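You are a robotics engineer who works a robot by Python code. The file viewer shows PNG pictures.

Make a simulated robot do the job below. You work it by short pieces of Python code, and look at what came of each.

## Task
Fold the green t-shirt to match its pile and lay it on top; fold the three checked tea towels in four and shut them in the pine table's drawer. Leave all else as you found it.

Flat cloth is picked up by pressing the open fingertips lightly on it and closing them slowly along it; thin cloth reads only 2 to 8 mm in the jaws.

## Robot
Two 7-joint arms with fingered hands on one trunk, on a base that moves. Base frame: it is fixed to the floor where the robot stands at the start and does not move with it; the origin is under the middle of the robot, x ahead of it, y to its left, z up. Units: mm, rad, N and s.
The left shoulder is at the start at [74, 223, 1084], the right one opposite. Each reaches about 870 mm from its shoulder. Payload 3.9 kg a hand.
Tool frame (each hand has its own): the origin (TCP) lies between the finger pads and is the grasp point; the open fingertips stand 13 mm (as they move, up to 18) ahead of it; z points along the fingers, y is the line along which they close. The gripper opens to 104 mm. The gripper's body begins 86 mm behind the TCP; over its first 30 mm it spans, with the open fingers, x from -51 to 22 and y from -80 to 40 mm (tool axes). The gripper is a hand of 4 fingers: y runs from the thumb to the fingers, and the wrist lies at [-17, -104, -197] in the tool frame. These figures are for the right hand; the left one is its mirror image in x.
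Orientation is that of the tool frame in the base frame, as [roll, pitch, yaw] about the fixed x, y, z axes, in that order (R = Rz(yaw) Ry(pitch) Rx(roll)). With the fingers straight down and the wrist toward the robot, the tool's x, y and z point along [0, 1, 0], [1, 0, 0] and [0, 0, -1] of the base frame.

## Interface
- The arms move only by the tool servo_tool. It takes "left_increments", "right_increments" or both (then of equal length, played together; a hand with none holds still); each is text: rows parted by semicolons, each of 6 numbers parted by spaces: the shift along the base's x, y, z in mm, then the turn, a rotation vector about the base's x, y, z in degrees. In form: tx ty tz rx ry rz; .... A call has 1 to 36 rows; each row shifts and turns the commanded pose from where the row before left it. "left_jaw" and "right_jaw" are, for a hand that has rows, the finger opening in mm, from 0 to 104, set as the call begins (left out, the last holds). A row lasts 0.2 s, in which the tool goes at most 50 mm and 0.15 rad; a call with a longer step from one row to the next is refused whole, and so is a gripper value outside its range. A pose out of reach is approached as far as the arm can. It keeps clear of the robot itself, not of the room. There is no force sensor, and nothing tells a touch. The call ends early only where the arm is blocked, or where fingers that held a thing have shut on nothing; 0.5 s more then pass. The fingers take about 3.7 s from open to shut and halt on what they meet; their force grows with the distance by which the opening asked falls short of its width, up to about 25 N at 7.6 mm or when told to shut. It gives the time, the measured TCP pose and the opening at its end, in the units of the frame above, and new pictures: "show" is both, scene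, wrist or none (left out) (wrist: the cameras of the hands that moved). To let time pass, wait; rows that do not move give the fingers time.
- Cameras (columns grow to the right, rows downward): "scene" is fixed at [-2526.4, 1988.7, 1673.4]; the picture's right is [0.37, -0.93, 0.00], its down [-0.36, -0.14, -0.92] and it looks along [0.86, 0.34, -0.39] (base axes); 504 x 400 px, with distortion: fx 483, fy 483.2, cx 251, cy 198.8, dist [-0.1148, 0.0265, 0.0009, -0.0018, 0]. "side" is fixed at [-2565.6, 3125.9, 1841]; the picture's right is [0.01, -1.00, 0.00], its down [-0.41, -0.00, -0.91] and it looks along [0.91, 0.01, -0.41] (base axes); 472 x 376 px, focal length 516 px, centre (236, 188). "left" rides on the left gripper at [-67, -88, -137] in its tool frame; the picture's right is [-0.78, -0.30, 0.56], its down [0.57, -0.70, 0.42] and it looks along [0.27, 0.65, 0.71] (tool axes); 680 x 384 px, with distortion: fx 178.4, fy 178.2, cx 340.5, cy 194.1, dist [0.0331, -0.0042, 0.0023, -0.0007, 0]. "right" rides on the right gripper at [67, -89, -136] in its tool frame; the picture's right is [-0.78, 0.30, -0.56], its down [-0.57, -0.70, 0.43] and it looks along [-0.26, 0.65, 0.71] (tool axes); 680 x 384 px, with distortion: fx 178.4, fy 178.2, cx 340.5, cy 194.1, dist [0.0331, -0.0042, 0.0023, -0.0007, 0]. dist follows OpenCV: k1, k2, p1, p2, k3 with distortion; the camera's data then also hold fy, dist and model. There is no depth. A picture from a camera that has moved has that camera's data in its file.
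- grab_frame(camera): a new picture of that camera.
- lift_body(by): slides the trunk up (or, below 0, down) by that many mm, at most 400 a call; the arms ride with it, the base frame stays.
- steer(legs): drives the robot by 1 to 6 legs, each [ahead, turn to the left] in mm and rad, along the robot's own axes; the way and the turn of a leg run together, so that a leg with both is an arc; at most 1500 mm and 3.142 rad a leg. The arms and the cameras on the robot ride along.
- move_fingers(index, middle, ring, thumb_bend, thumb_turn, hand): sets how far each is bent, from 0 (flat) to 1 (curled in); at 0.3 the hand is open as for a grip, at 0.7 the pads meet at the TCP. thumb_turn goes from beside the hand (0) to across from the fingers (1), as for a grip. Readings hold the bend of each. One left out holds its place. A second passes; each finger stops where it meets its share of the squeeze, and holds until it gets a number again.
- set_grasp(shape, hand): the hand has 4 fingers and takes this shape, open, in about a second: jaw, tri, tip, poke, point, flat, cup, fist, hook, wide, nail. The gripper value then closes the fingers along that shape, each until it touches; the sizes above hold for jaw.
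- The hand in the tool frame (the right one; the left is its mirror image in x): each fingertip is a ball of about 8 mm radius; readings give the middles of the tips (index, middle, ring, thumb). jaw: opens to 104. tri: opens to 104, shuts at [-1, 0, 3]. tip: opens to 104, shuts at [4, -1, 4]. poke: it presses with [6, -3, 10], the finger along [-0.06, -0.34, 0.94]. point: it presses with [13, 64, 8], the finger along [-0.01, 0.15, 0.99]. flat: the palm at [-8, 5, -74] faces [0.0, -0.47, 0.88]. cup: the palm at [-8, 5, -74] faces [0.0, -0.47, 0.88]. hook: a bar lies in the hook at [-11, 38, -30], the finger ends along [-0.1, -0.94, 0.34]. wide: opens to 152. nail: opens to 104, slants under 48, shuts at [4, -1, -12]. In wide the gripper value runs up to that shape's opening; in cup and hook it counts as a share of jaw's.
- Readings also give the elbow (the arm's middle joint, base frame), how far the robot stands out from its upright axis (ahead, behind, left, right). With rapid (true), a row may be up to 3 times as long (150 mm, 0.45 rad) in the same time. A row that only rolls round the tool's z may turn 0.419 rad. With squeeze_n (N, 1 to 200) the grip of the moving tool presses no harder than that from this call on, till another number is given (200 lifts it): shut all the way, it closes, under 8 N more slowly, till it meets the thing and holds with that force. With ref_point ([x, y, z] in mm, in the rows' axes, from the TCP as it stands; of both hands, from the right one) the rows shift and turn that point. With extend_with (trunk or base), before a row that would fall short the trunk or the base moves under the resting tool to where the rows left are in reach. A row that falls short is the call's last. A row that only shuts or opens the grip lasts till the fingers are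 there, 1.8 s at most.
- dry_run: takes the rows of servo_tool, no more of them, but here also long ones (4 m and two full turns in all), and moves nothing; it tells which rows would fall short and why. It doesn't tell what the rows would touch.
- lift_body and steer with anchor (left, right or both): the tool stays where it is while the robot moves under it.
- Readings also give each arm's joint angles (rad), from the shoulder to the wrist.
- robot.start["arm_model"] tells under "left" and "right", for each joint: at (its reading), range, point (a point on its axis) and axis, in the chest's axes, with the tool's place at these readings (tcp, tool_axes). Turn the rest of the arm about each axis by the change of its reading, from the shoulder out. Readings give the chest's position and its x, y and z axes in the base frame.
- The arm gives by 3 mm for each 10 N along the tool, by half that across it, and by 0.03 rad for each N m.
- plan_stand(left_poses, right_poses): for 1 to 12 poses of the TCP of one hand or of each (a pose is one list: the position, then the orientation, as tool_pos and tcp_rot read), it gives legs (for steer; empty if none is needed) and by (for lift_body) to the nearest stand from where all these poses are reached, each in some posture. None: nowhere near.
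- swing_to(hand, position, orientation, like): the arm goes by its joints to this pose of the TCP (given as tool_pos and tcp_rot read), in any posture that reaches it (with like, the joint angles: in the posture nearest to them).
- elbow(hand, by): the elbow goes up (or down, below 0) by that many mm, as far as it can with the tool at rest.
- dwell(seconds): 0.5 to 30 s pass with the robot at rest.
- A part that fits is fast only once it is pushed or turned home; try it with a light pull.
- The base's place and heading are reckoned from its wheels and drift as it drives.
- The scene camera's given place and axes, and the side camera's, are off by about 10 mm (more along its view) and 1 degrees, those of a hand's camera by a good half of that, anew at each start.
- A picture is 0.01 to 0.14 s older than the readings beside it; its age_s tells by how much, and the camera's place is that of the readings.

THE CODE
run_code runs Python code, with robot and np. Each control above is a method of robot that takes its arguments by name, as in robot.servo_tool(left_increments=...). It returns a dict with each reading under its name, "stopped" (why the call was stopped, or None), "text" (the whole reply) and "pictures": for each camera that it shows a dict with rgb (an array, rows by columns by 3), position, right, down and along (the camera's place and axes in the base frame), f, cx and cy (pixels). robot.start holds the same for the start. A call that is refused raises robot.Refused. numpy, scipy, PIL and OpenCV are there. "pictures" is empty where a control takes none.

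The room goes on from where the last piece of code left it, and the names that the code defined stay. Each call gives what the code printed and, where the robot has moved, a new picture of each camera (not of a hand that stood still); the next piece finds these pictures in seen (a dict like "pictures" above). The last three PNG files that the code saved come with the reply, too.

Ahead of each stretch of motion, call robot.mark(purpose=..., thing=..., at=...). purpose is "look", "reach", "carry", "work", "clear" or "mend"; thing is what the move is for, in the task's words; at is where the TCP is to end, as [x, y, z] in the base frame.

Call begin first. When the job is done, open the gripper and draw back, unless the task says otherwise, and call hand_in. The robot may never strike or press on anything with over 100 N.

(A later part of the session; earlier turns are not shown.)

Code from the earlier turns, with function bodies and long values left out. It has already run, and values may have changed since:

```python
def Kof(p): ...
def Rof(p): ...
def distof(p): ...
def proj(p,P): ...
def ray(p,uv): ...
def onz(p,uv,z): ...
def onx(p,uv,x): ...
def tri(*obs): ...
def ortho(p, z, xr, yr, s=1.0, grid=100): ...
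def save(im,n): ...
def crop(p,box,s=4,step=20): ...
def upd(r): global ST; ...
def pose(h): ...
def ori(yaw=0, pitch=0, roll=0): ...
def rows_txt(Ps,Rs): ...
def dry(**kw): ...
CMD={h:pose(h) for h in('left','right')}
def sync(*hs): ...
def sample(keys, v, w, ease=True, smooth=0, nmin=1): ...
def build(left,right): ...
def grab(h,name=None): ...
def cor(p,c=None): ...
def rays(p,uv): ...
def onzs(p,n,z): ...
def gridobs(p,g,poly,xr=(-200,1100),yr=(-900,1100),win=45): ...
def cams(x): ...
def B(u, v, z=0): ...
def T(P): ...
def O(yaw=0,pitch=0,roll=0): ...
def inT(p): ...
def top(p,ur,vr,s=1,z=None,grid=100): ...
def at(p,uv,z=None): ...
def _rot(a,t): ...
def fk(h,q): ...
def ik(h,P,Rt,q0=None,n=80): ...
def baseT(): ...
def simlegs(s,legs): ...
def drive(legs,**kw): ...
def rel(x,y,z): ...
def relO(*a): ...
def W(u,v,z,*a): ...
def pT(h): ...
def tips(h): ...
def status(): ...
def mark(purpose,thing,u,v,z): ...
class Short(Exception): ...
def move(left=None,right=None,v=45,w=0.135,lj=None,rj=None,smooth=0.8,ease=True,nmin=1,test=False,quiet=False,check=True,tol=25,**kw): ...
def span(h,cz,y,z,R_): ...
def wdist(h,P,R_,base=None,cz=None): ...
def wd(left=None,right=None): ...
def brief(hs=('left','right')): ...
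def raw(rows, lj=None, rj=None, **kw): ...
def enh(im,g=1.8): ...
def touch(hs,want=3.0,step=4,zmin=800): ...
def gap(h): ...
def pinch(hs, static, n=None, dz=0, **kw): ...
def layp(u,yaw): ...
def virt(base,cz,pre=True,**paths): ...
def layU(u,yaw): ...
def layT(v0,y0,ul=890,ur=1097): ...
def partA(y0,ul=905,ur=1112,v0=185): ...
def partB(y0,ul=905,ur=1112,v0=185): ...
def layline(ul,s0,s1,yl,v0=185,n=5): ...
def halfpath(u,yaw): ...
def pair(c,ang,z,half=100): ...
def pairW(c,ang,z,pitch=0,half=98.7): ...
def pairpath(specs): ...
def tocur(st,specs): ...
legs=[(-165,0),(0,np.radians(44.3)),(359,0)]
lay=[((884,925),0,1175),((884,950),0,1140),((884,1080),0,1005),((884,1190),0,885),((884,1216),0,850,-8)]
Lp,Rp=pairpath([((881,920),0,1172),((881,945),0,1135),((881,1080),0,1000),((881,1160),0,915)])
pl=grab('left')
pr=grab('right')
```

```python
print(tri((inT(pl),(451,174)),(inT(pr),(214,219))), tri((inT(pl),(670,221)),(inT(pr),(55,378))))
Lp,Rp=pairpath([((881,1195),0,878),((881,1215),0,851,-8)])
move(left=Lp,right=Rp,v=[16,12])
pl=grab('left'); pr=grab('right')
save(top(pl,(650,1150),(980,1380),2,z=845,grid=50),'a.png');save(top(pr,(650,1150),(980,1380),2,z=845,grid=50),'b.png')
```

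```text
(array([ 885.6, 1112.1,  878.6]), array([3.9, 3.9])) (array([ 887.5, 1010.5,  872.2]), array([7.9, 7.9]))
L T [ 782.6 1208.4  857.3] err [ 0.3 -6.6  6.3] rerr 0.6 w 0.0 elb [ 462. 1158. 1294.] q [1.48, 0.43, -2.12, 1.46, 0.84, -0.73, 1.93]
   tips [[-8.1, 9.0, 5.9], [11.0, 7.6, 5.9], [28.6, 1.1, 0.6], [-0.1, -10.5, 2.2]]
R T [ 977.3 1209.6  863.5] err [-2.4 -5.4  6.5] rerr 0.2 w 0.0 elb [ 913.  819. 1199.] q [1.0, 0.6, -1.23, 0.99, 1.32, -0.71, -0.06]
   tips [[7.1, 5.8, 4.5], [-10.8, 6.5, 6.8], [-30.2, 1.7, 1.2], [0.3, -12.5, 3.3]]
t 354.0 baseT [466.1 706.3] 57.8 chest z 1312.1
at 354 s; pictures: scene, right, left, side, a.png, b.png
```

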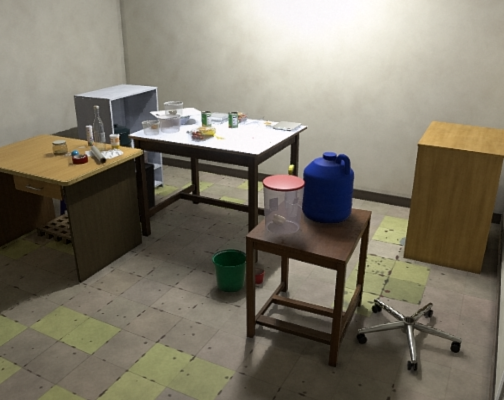

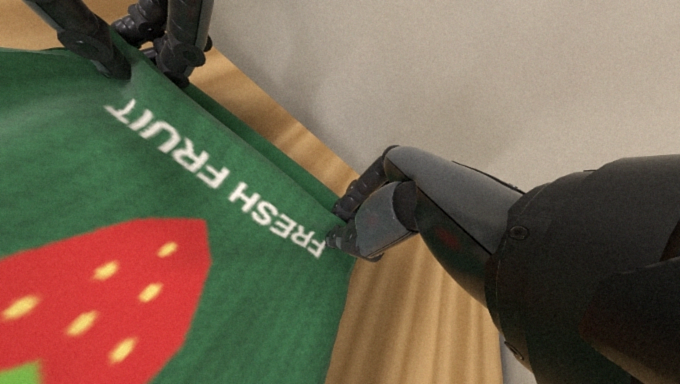

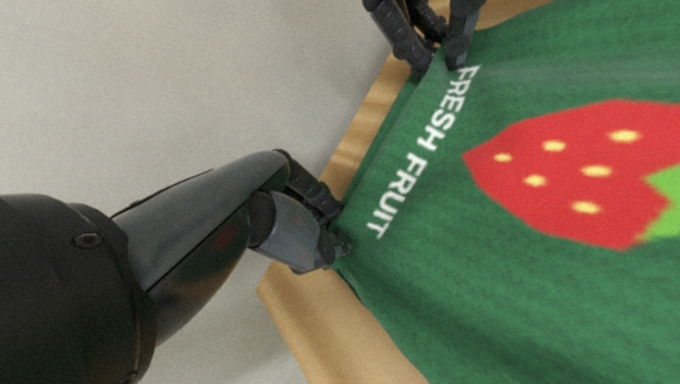

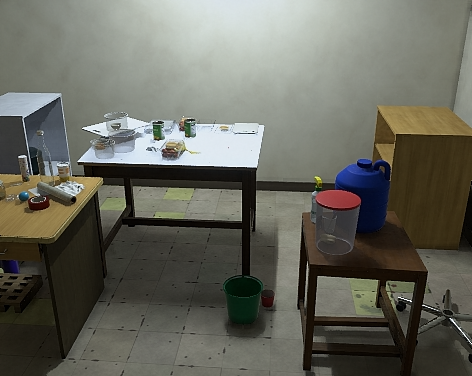

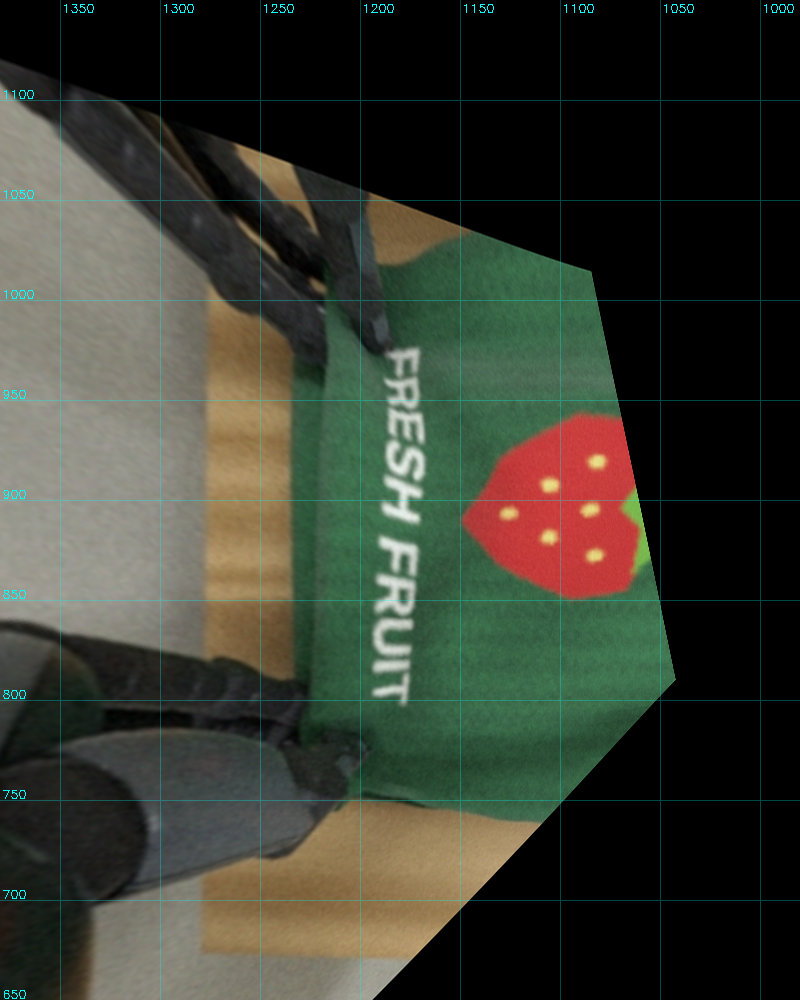

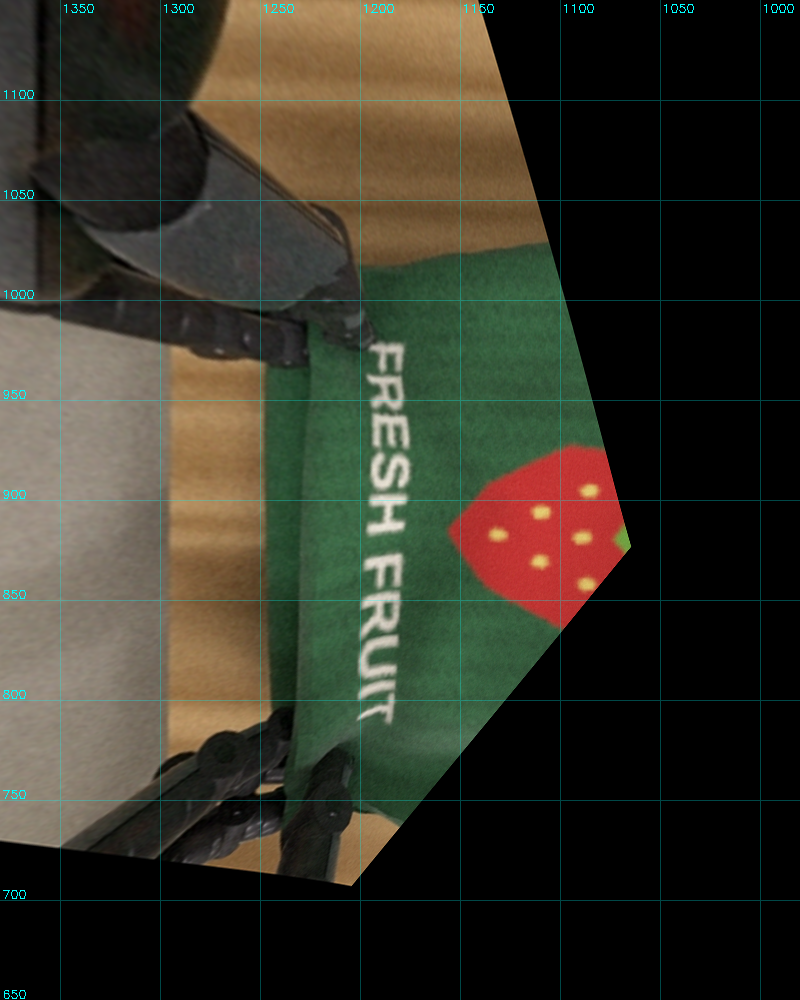

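```python
Lp,Rp=pairpath([((881,1215),0,862,-8),((881,1221),0,862,-8)])
move(left=Lp,right=Rp,v=8,quiet=True); brief(['left','right'])
mark('clear','green t-shirt',790,1200,960)
yl=T(CMD['left'][1].apply([0,1,0])); yr=T(CMD['right'][1].apply([0,1,0]))
raw({'left':[(yl[0]*2.8,yl[1]*2.8,0.5)]*6,'right':[(yr[0]*2.8,yr[1]*2.8,0.5)]*6},lj=40,rj=40)
brief(['left','right']); print(pT('left'),pT('right'))
pl=grab('left'); pr=grab('right')
save(top(pl,(650,1150),(980,1380),2,z=850,grid=50),'a.png');save(top(pr,(650,1150),(980,1380),2,z=850,grid=50),'b.png')
```

```text
L cmd z 862.0 err [ 0.1 -4.6  2.8] rot [ 0.  -0.5 -0.1] w 0.0 tips [[-6.7, 7.8, 4.9], [11.0, 7.6, 5.9], [28.6, 1.1, 0.6], [0.1, -12.0, 2.8]] [0.68, 0.69, 0.71, 0.67, 1.0]
R cmd z 868.0 err [-3.1 -3.6  1.1] rot [ 0.1 -0.1  0.1] w 0.0 tips [[7.1, 5.8, 4.5], [-11.0, 6.2, 5.1], [-30.2, 1.7, 1.2], [0.3, -12.5, 3.3]] [0.69, 0.7, 0.71, 0.67, 1.0]
L cmd z 865.0 err [-1.9 -3.   1. ] rot [ 0.1 -0.3 -0.1] w 40.3 tips [[-9.4, 27.7, 4.2], [10.9, 27.7, 3.7], [32.3, 27.1, -0.5], [0.4, -29.2, 2.9]] [0.54, 0.55, 0.55, 0.55, 1.0]
R cmd z 871.0 err [-2.3 -2.9  1.1] rot [ 0.2 -0.1  0.1] w 40.6 tips [[8.9, 28.2, 4.1], [-11.1, 27.7, 4.1], [-32.2, 27.4, 0.4], [0.9, -29.3, 2.4]] [0.55, 0.54, 0.55, 0.54, 1.0]
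[ 788.9 1232.3  866. ] [ 976.5 1234.7  872.1]
at 357 s; pictures: scene, right, left, side, a.png, b.png
```

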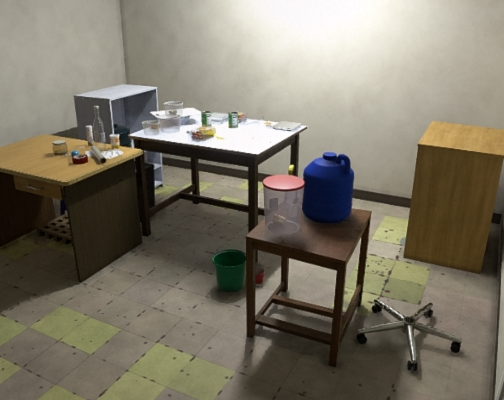

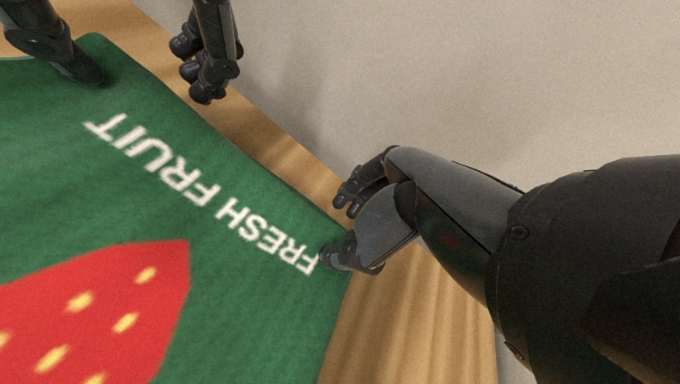

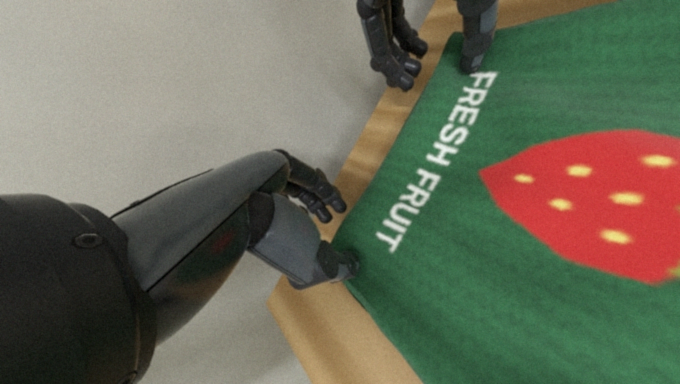

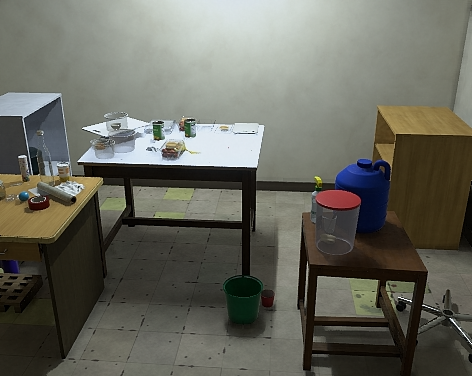

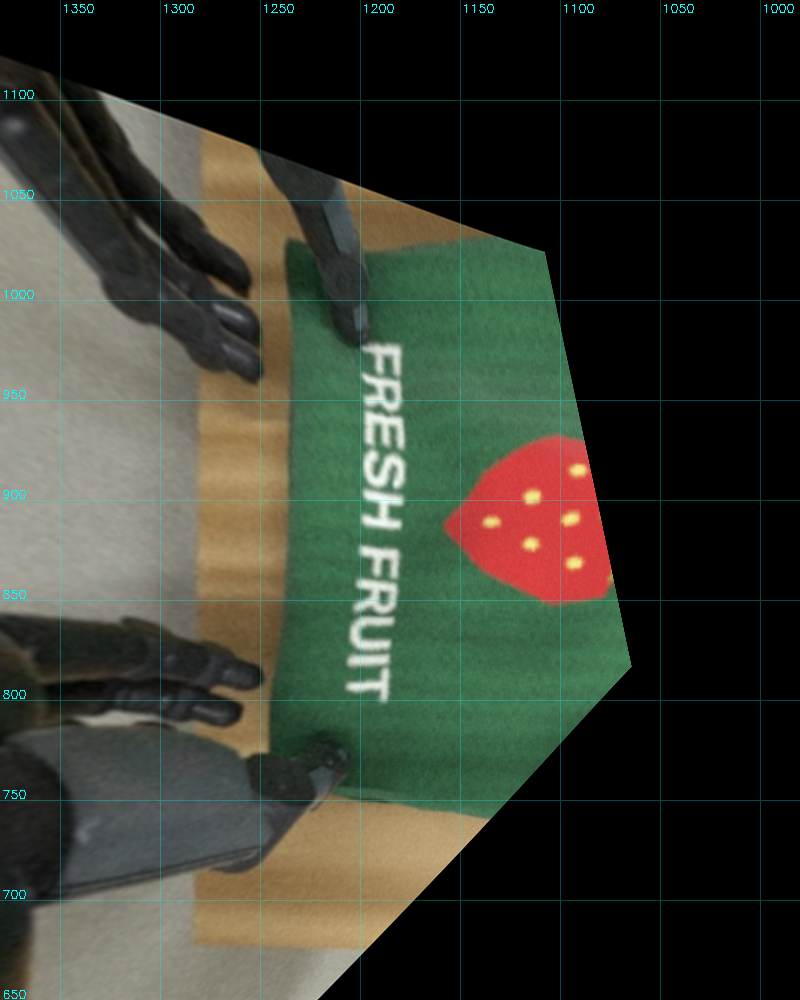

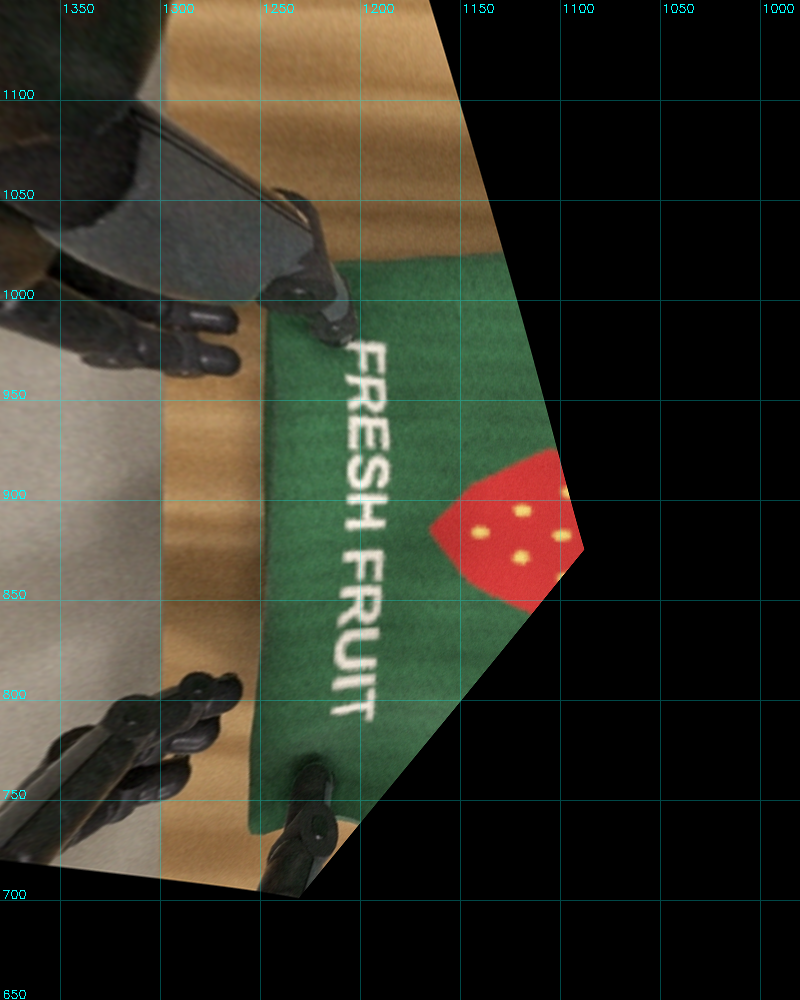

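```python
sync()
mark('clear','green t-shirt',760,960,1060)
L=[W(789,1232,905),W(780,1120,1010,56,0,0),W(750,960,1060,45,0,0)]
Rr=[W(977,1235,911),W(975,1100,1010,88,0,0),W(960,860,1060,75,0,0)]
if move(left=L,right=Rr,test=True): move(left=L,right=Rr,v=[20,45,45])
pl=grab('left'); pr=grab('right')
save(top(pl,(650,1150),(780,1380),1.6,z=852,grid=50),'a.png');save(top(pr,(650,1150),(780,1380),1.6,z=852,grid=50),'b.png')
```

```text
12 rows: every row is in reach
L T [ 749.4  960.4 1059.6] err [-0.6  0.4 -0.4] rerr 0.3 w 40.3 elb [ 474. 1130. 1438.] q [1.94, 0.51, -1.87, 2.36, 0.88, -1.25, 2.25]
   tips [[-9.4, 27.7, 4.2], [10.9, 27.7, 3.7], [32.3, 27.1, -0.5], [0.4, -29.2, 2.9]]
R T [ 960.6  860.2 1060.6] err [0.6 0.2 0.6] rerr 0.1 w 40.6 elb [ 869.  506. 1489.] q [0.44, 2.34, -1.19, 2.51, 0.28, -0.07, 1.43]
   tips [[8.9, 28.2, 4.1], [-11.1, 27.7, 4.1], [-32.2, 27.4, 0.4], [0.9, -29.3, 2.4]]
t 360.4 baseT [466.2 706.4] 57.8 chest z 1310.1
at 360 s; pictures: scene, right, left, side, a.png, b.png
```

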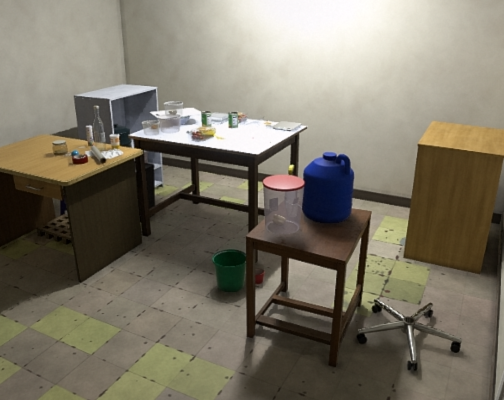

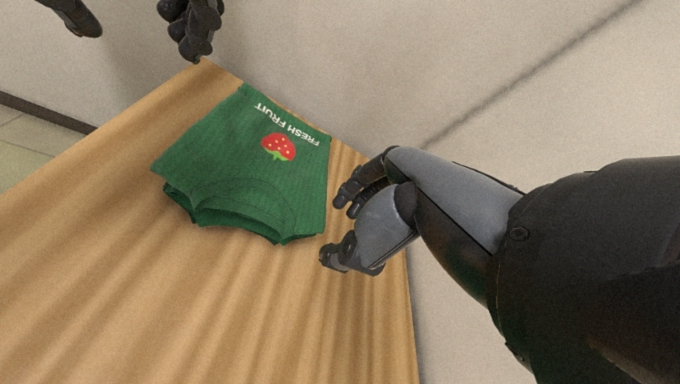

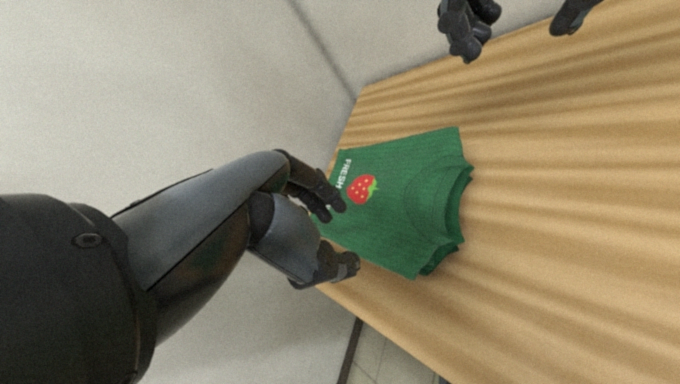

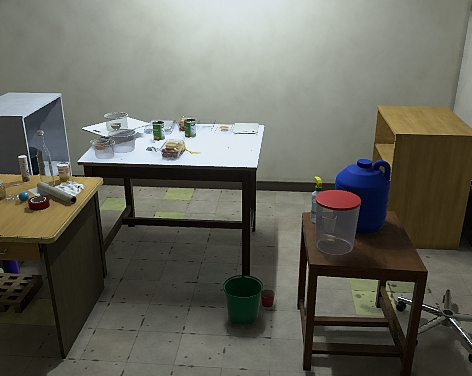

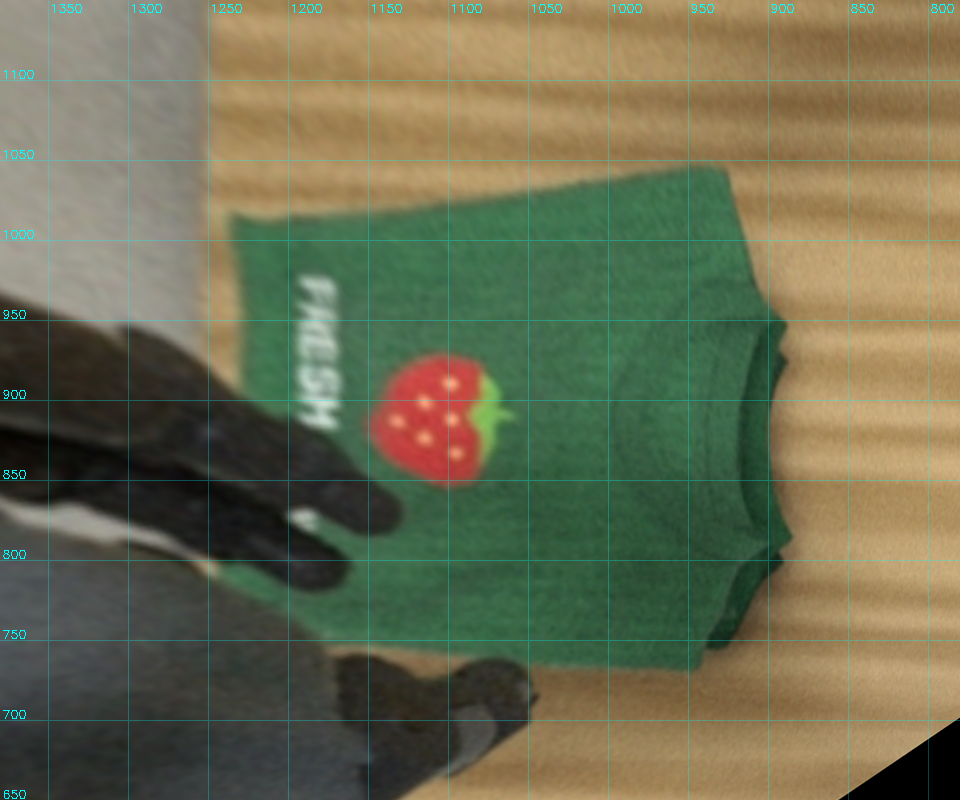

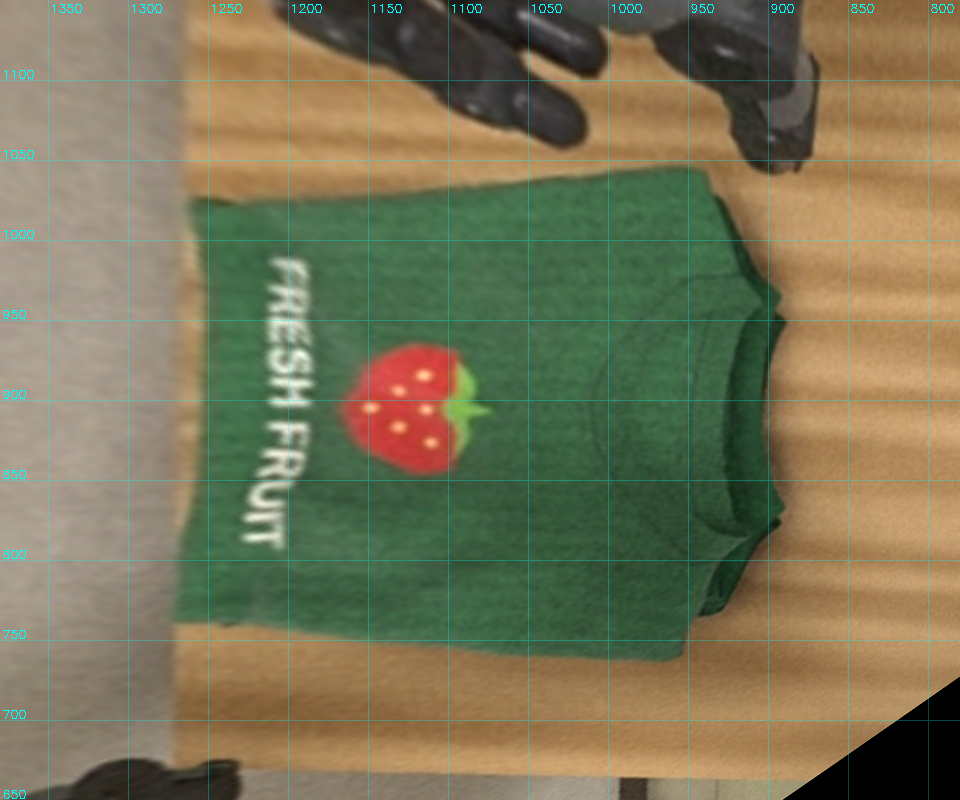

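```python
save(crop(dict(pl,rgb=enh(pl['rgb'],0.7)),(310,110,490,290),5),'a.png'); save(crop(dict(pr,rgb=enh(pr['rgb'],0.7)),(140,70,350,260),5),'b.png')
```

```text
at 360 s; pictures: a.png, b.png
```

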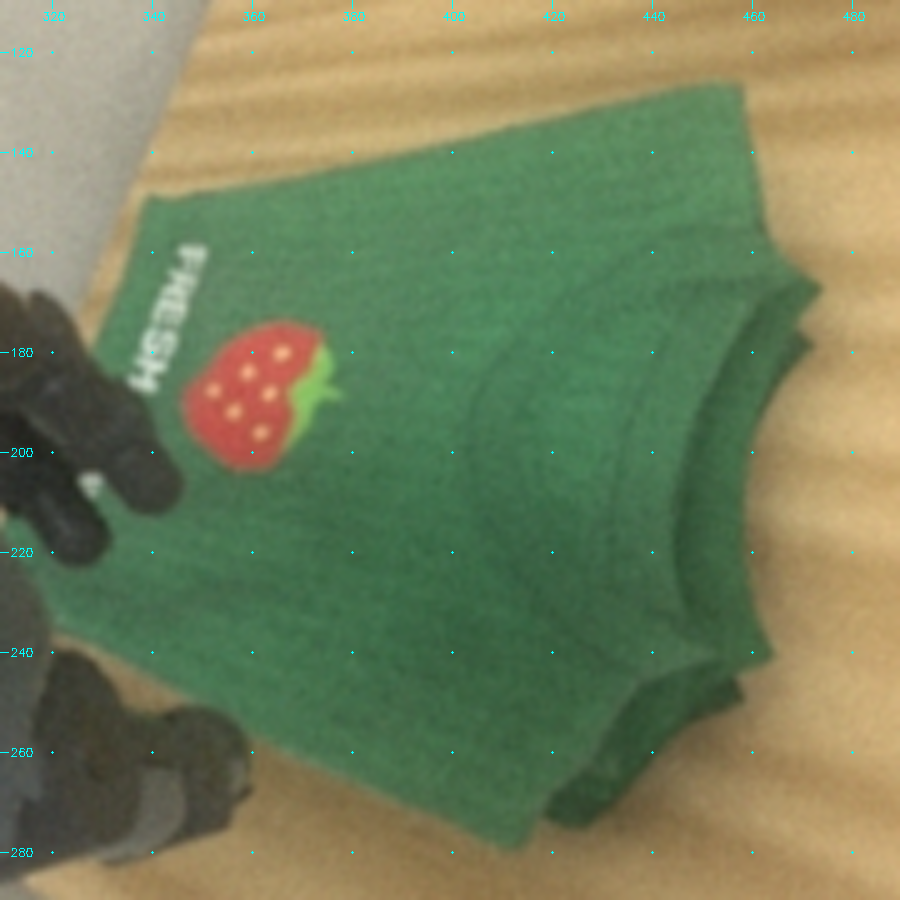

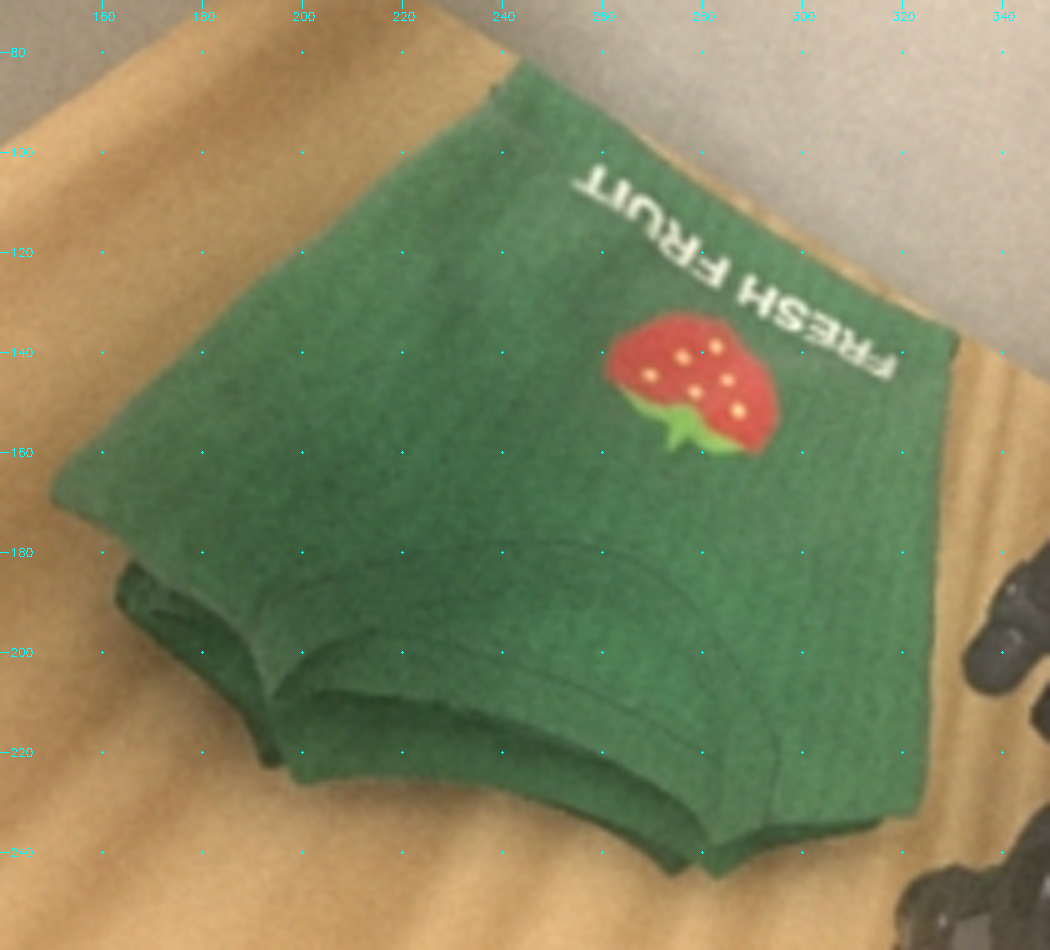

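```python
for n,a,b in [('near shoulder',(412,279),(150,169)),('far shoulder',(457.5,127),(323,232)),('near neck',(451,242),(194,208)),('far neck',(466,163),(284,238)),('stem',(378,189),(273.5,160)),('far fold',(339,149.5),(331,136)),('pile neck near',(464,241),(199,226)),('pile neck far',(474,167),(283,245)),('pile low near',(458,249),(193,222.5)),('F',(350,160),(317,145))]:
    print(n,tri((inT(pl),a),(inT(pr),b)))
```

```text
near shoulder (array([735.2, 953.2, 845.5]), array([6.2, 6.2]))
far shoulder (array([1031.4,  927.6,  870.3]), array([6., 6.]))
near neck (array([811.2, 907.6, 854.8]), array([7.4, 7.4]))
far neck (array([963.9, 905. , 843.8]), array([3.7, 3.7]))
stem (array([ 891.1, 1061.5,  856.9]), array([5.9, 5.9]))
far fold (array([1015. , 1237.8,  859.7]), array([8.6, 8.6]))
pile neck near (array([824.8, 893.9, 818.7]), array([6.6, 6.6]))
pile neck far (array([969.8, 896.1, 822.3]), array([5.9, 5.9]))
pile low near (array([812.1, 902.3, 801.4]), array([6.8, 6.8]))
F (array([ 984.6, 1191.9,  842.7]), array([7.1, 7.1]))
at 360 s; pictures: none, as the robot has not moved
```

```python
mark('reach','red checked tea towel',810,135,1000)
drive([(-345,0),(0,np.radians(-95))]); status()
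L=[W(780,200,1050,-35,0,0)]
Rr=[W(680,-130,1050,-20,0,0)]
if move(left=L,right=Rr,test=True): move(left=L,right=Rr)
pl=grab('left'); pr=grab('right')
save(top(pl,(600,1350),(-480,250),1.4,z=812,grid=50),'a.png');save(top(pr,(600,1350),(-480,250),1.4,z=812,grid=50),'b.png')
```

```text
steer None baseT [282.2 419.7] -38.256324456651875 out [460.0, 240.0, 300.0, 520.0]
L T [ 498.8  110.2 1060. ] err [0. 0. 0.] rerr 0.0 w 40.3 elb [ 699.  365. 1437.] q [1.94, 0.51, -1.86, 2.36, 0.88, -1.25, 2.24]
   tips [[-9.4, 27.7, 4.2], [10.9, 27.7, 3.7], [32.3, 27.1, -0.5], [0.4, -29.2, 2.9]]
R T [ 376.1  -88.3 1060.4] err [0. 0. 0.] rerr 0.0 w 40.6 elb [  33.   41. 1488.] q [0.45, 2.34, -1.2, 2.52, 0.28, -0.07, 1.43]
   tips [[8.9, 28.2, 4.1], [-11.1, 27.7, 4.1], [-32.2, 27.4, 0.4], [0.9, -29.3, 2.4]]
t 366.7 baseT [282.2 419.7] -38.3 chest z 1310.2
9 rows: right hand would fall short: row 7, 8, 9 (row 7: joint 1, 2 at its end (1 is at the shoulder); short by 16.0 mm and 0.0 rad; another posture of the arm reaches the last pose; with extend_with the robot looks for a place from which the rows are in reach)
at 367 s; pictures: scene, right, left, side, a.png, b.png
```

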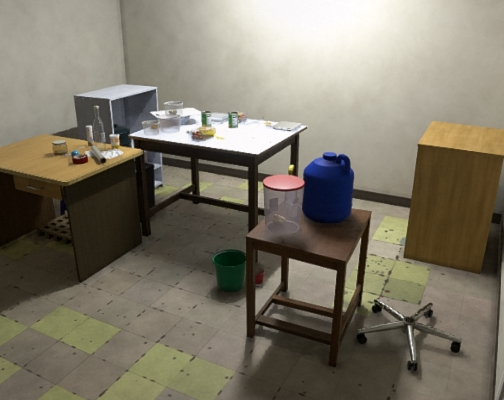

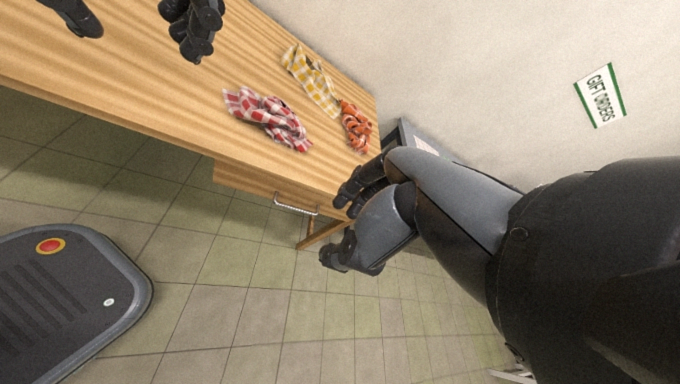

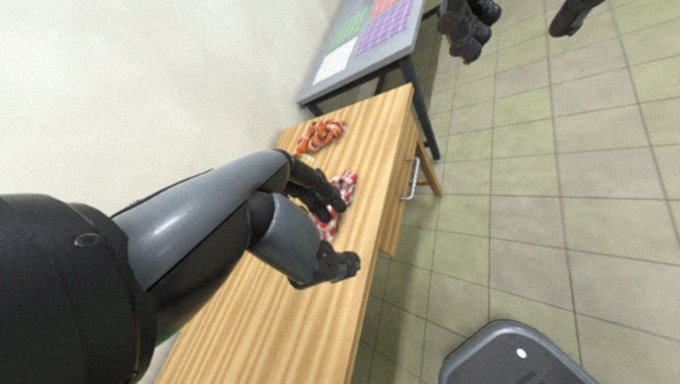

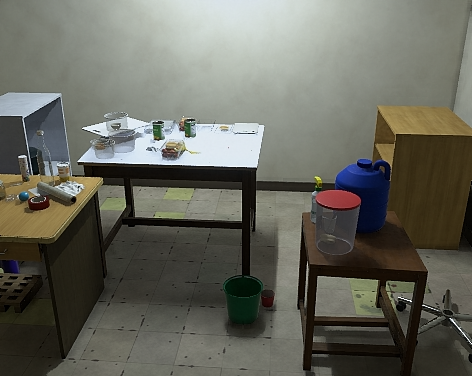

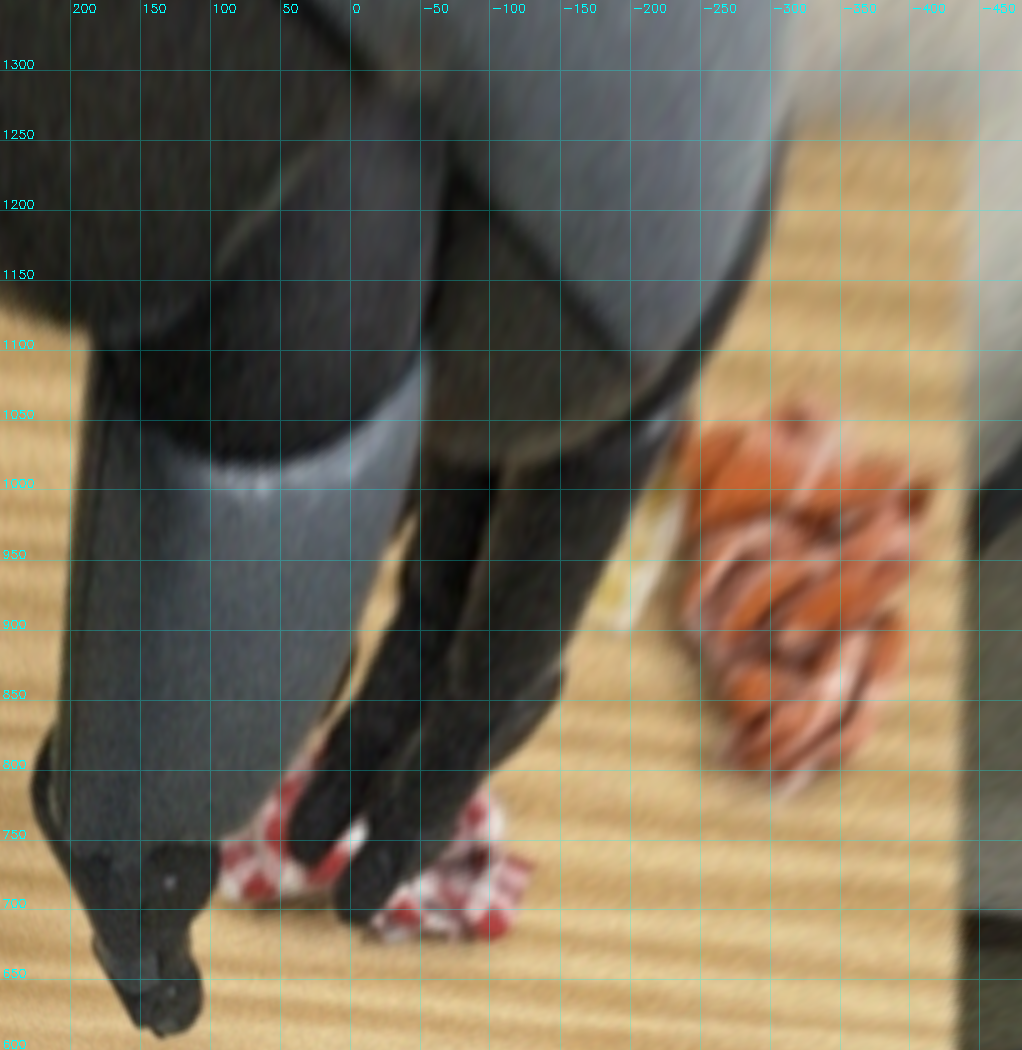

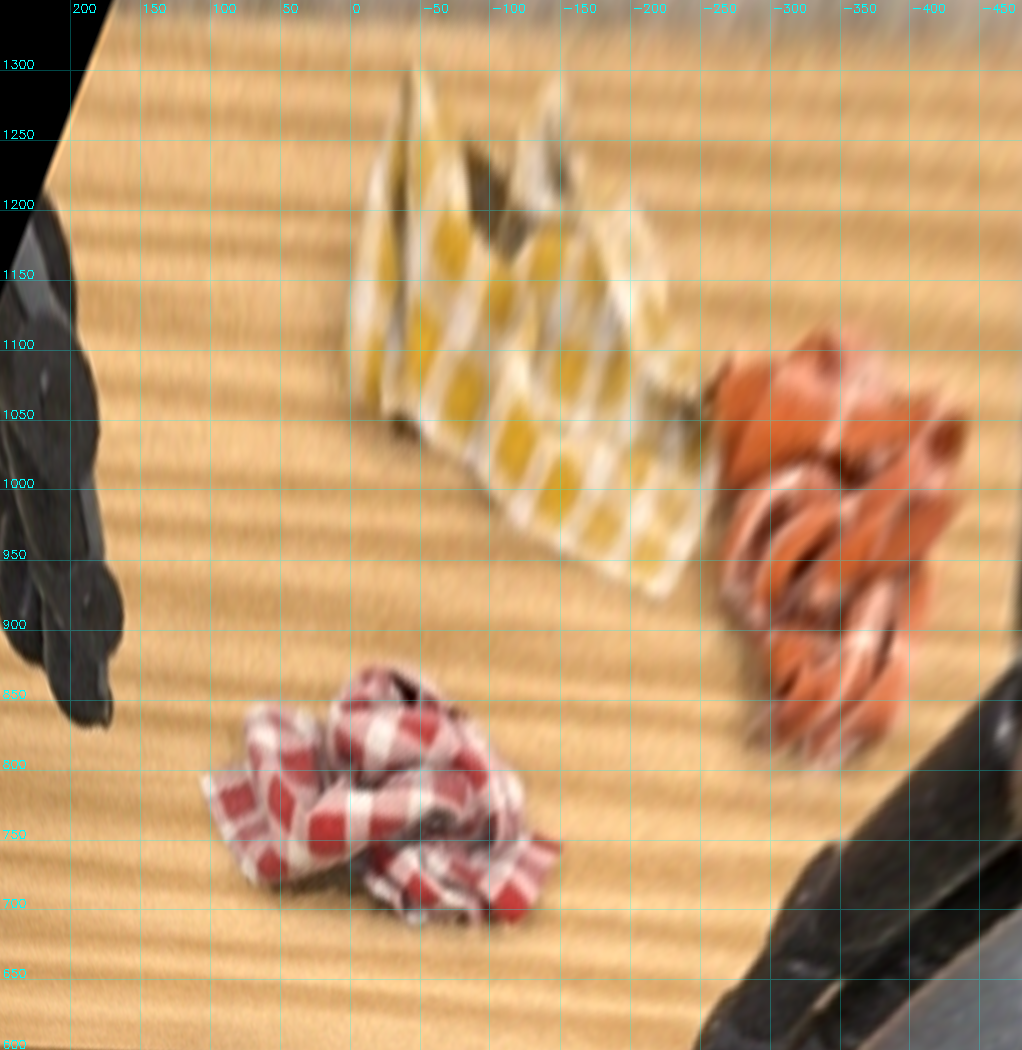

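```python
def swing(h,w,like):
    P,R_=w
    r=upd(robot.swing_to(hand=h,position=[float(a) for a in P],orientation=[float(a) for a in R_.as_euler('xyz')],like=[float(a) for a in like])); sync(); print(r['stopped']); return r
mark('reach','red checked tea towel',790,150,980)
swing('left',W(790,150,980,-65,0,0),[0.2,0.5,-0.3,1.9,0.6,-1.2,0.2])
mark('reach','red checked tea towel',700,-120,980)
swing('right',W(700,-120,980,-25,0,0),[0.54,0.6,-0.7,1.6,0.35,-1.2,0.8])
status()
pl=grab('left'); pr=grab('right')
save(top(pl,(620,960),(-220,220),2.4,z=812,grid=50),'a.png');save(top(pr,(620,960),(-220,220),2.4,z=812,grid=50),'b.png')
```

```text
None
None
L T [790.  149.5 979.8] err [0. 0. 0.] rerr 0.0 w 40.3 elb [ 634.  559. 1066.] q [0.32, 0.45, -0.5, 1.94, 0.41, -1.31, 0.27]
   tips [[-9.4, 27.7, 4.2], [10.9, 27.7, 3.7], [32.3, 27.1, -0.5], [0.4, -29.2, 2.9]]
R T [ 700.6 -119.9  979.8] err [0. 0. 0.] rerr 0.0 w 40.6 elb [ 257.  -26. 1133.] q [0.6, 0.65, -0.65, 1.62, 0.57, -1.13, 0.53]
   tips [[8.9, 28.2, 4.1], [-11.1, 27.7, 4.1], [-32.2, 27.4, 0.4], [0.9, -29.3, 2.4]]
t 374.6 baseT [282.2 419.7] -38.3 chest z 1310.1
at 375 s; pictures: scene, right, left, side, a.png, b.png
```

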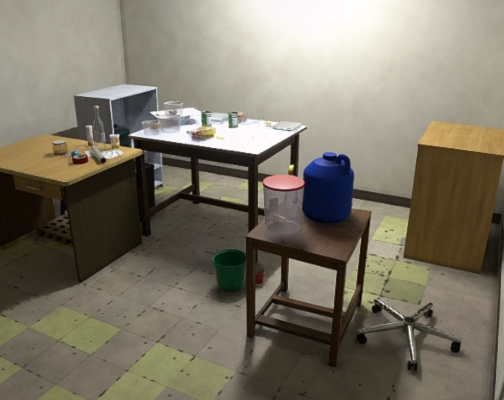

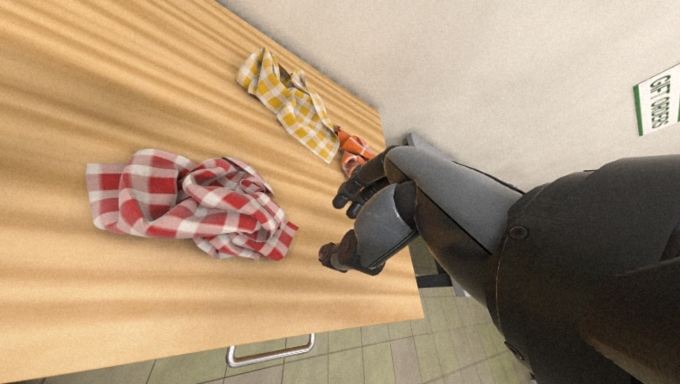

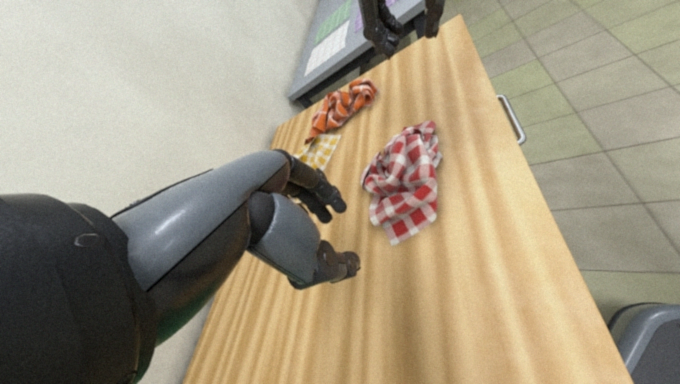

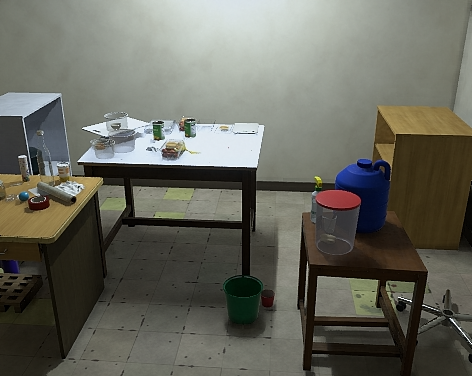

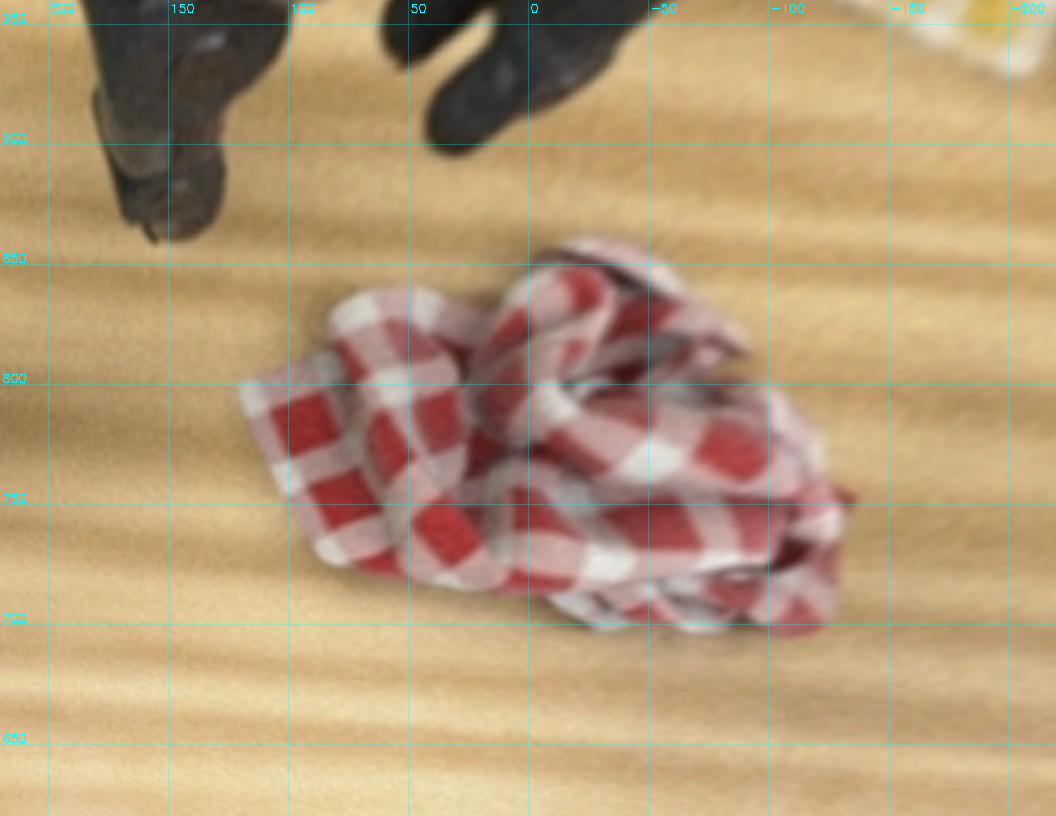

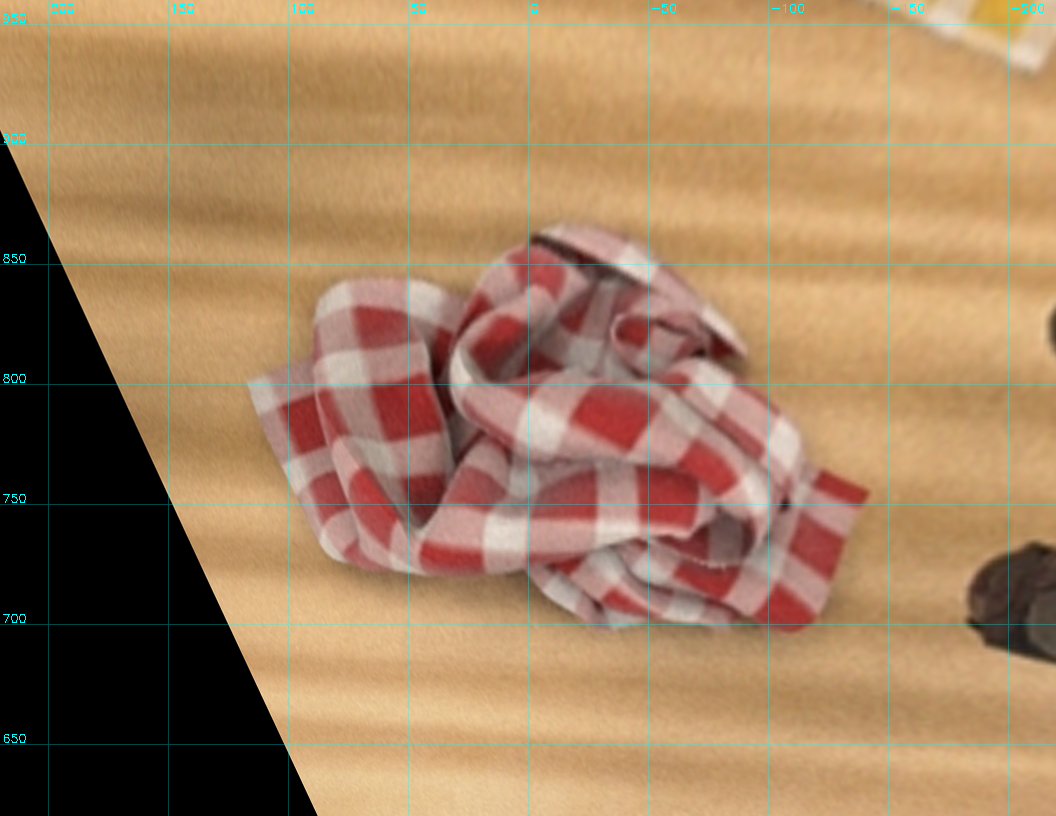

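```python
save(crop(dict(pr,rgb=enh(pr['rgb'],0.8)),(170,140,310,270),7),'a.png'); save(crop(dict(pl,rgb=enh(pl['rgb'],0.8)),(350,110,450,250),7),'b.png')
```

```text
at 375 s; pictures: a.png, b.png
```

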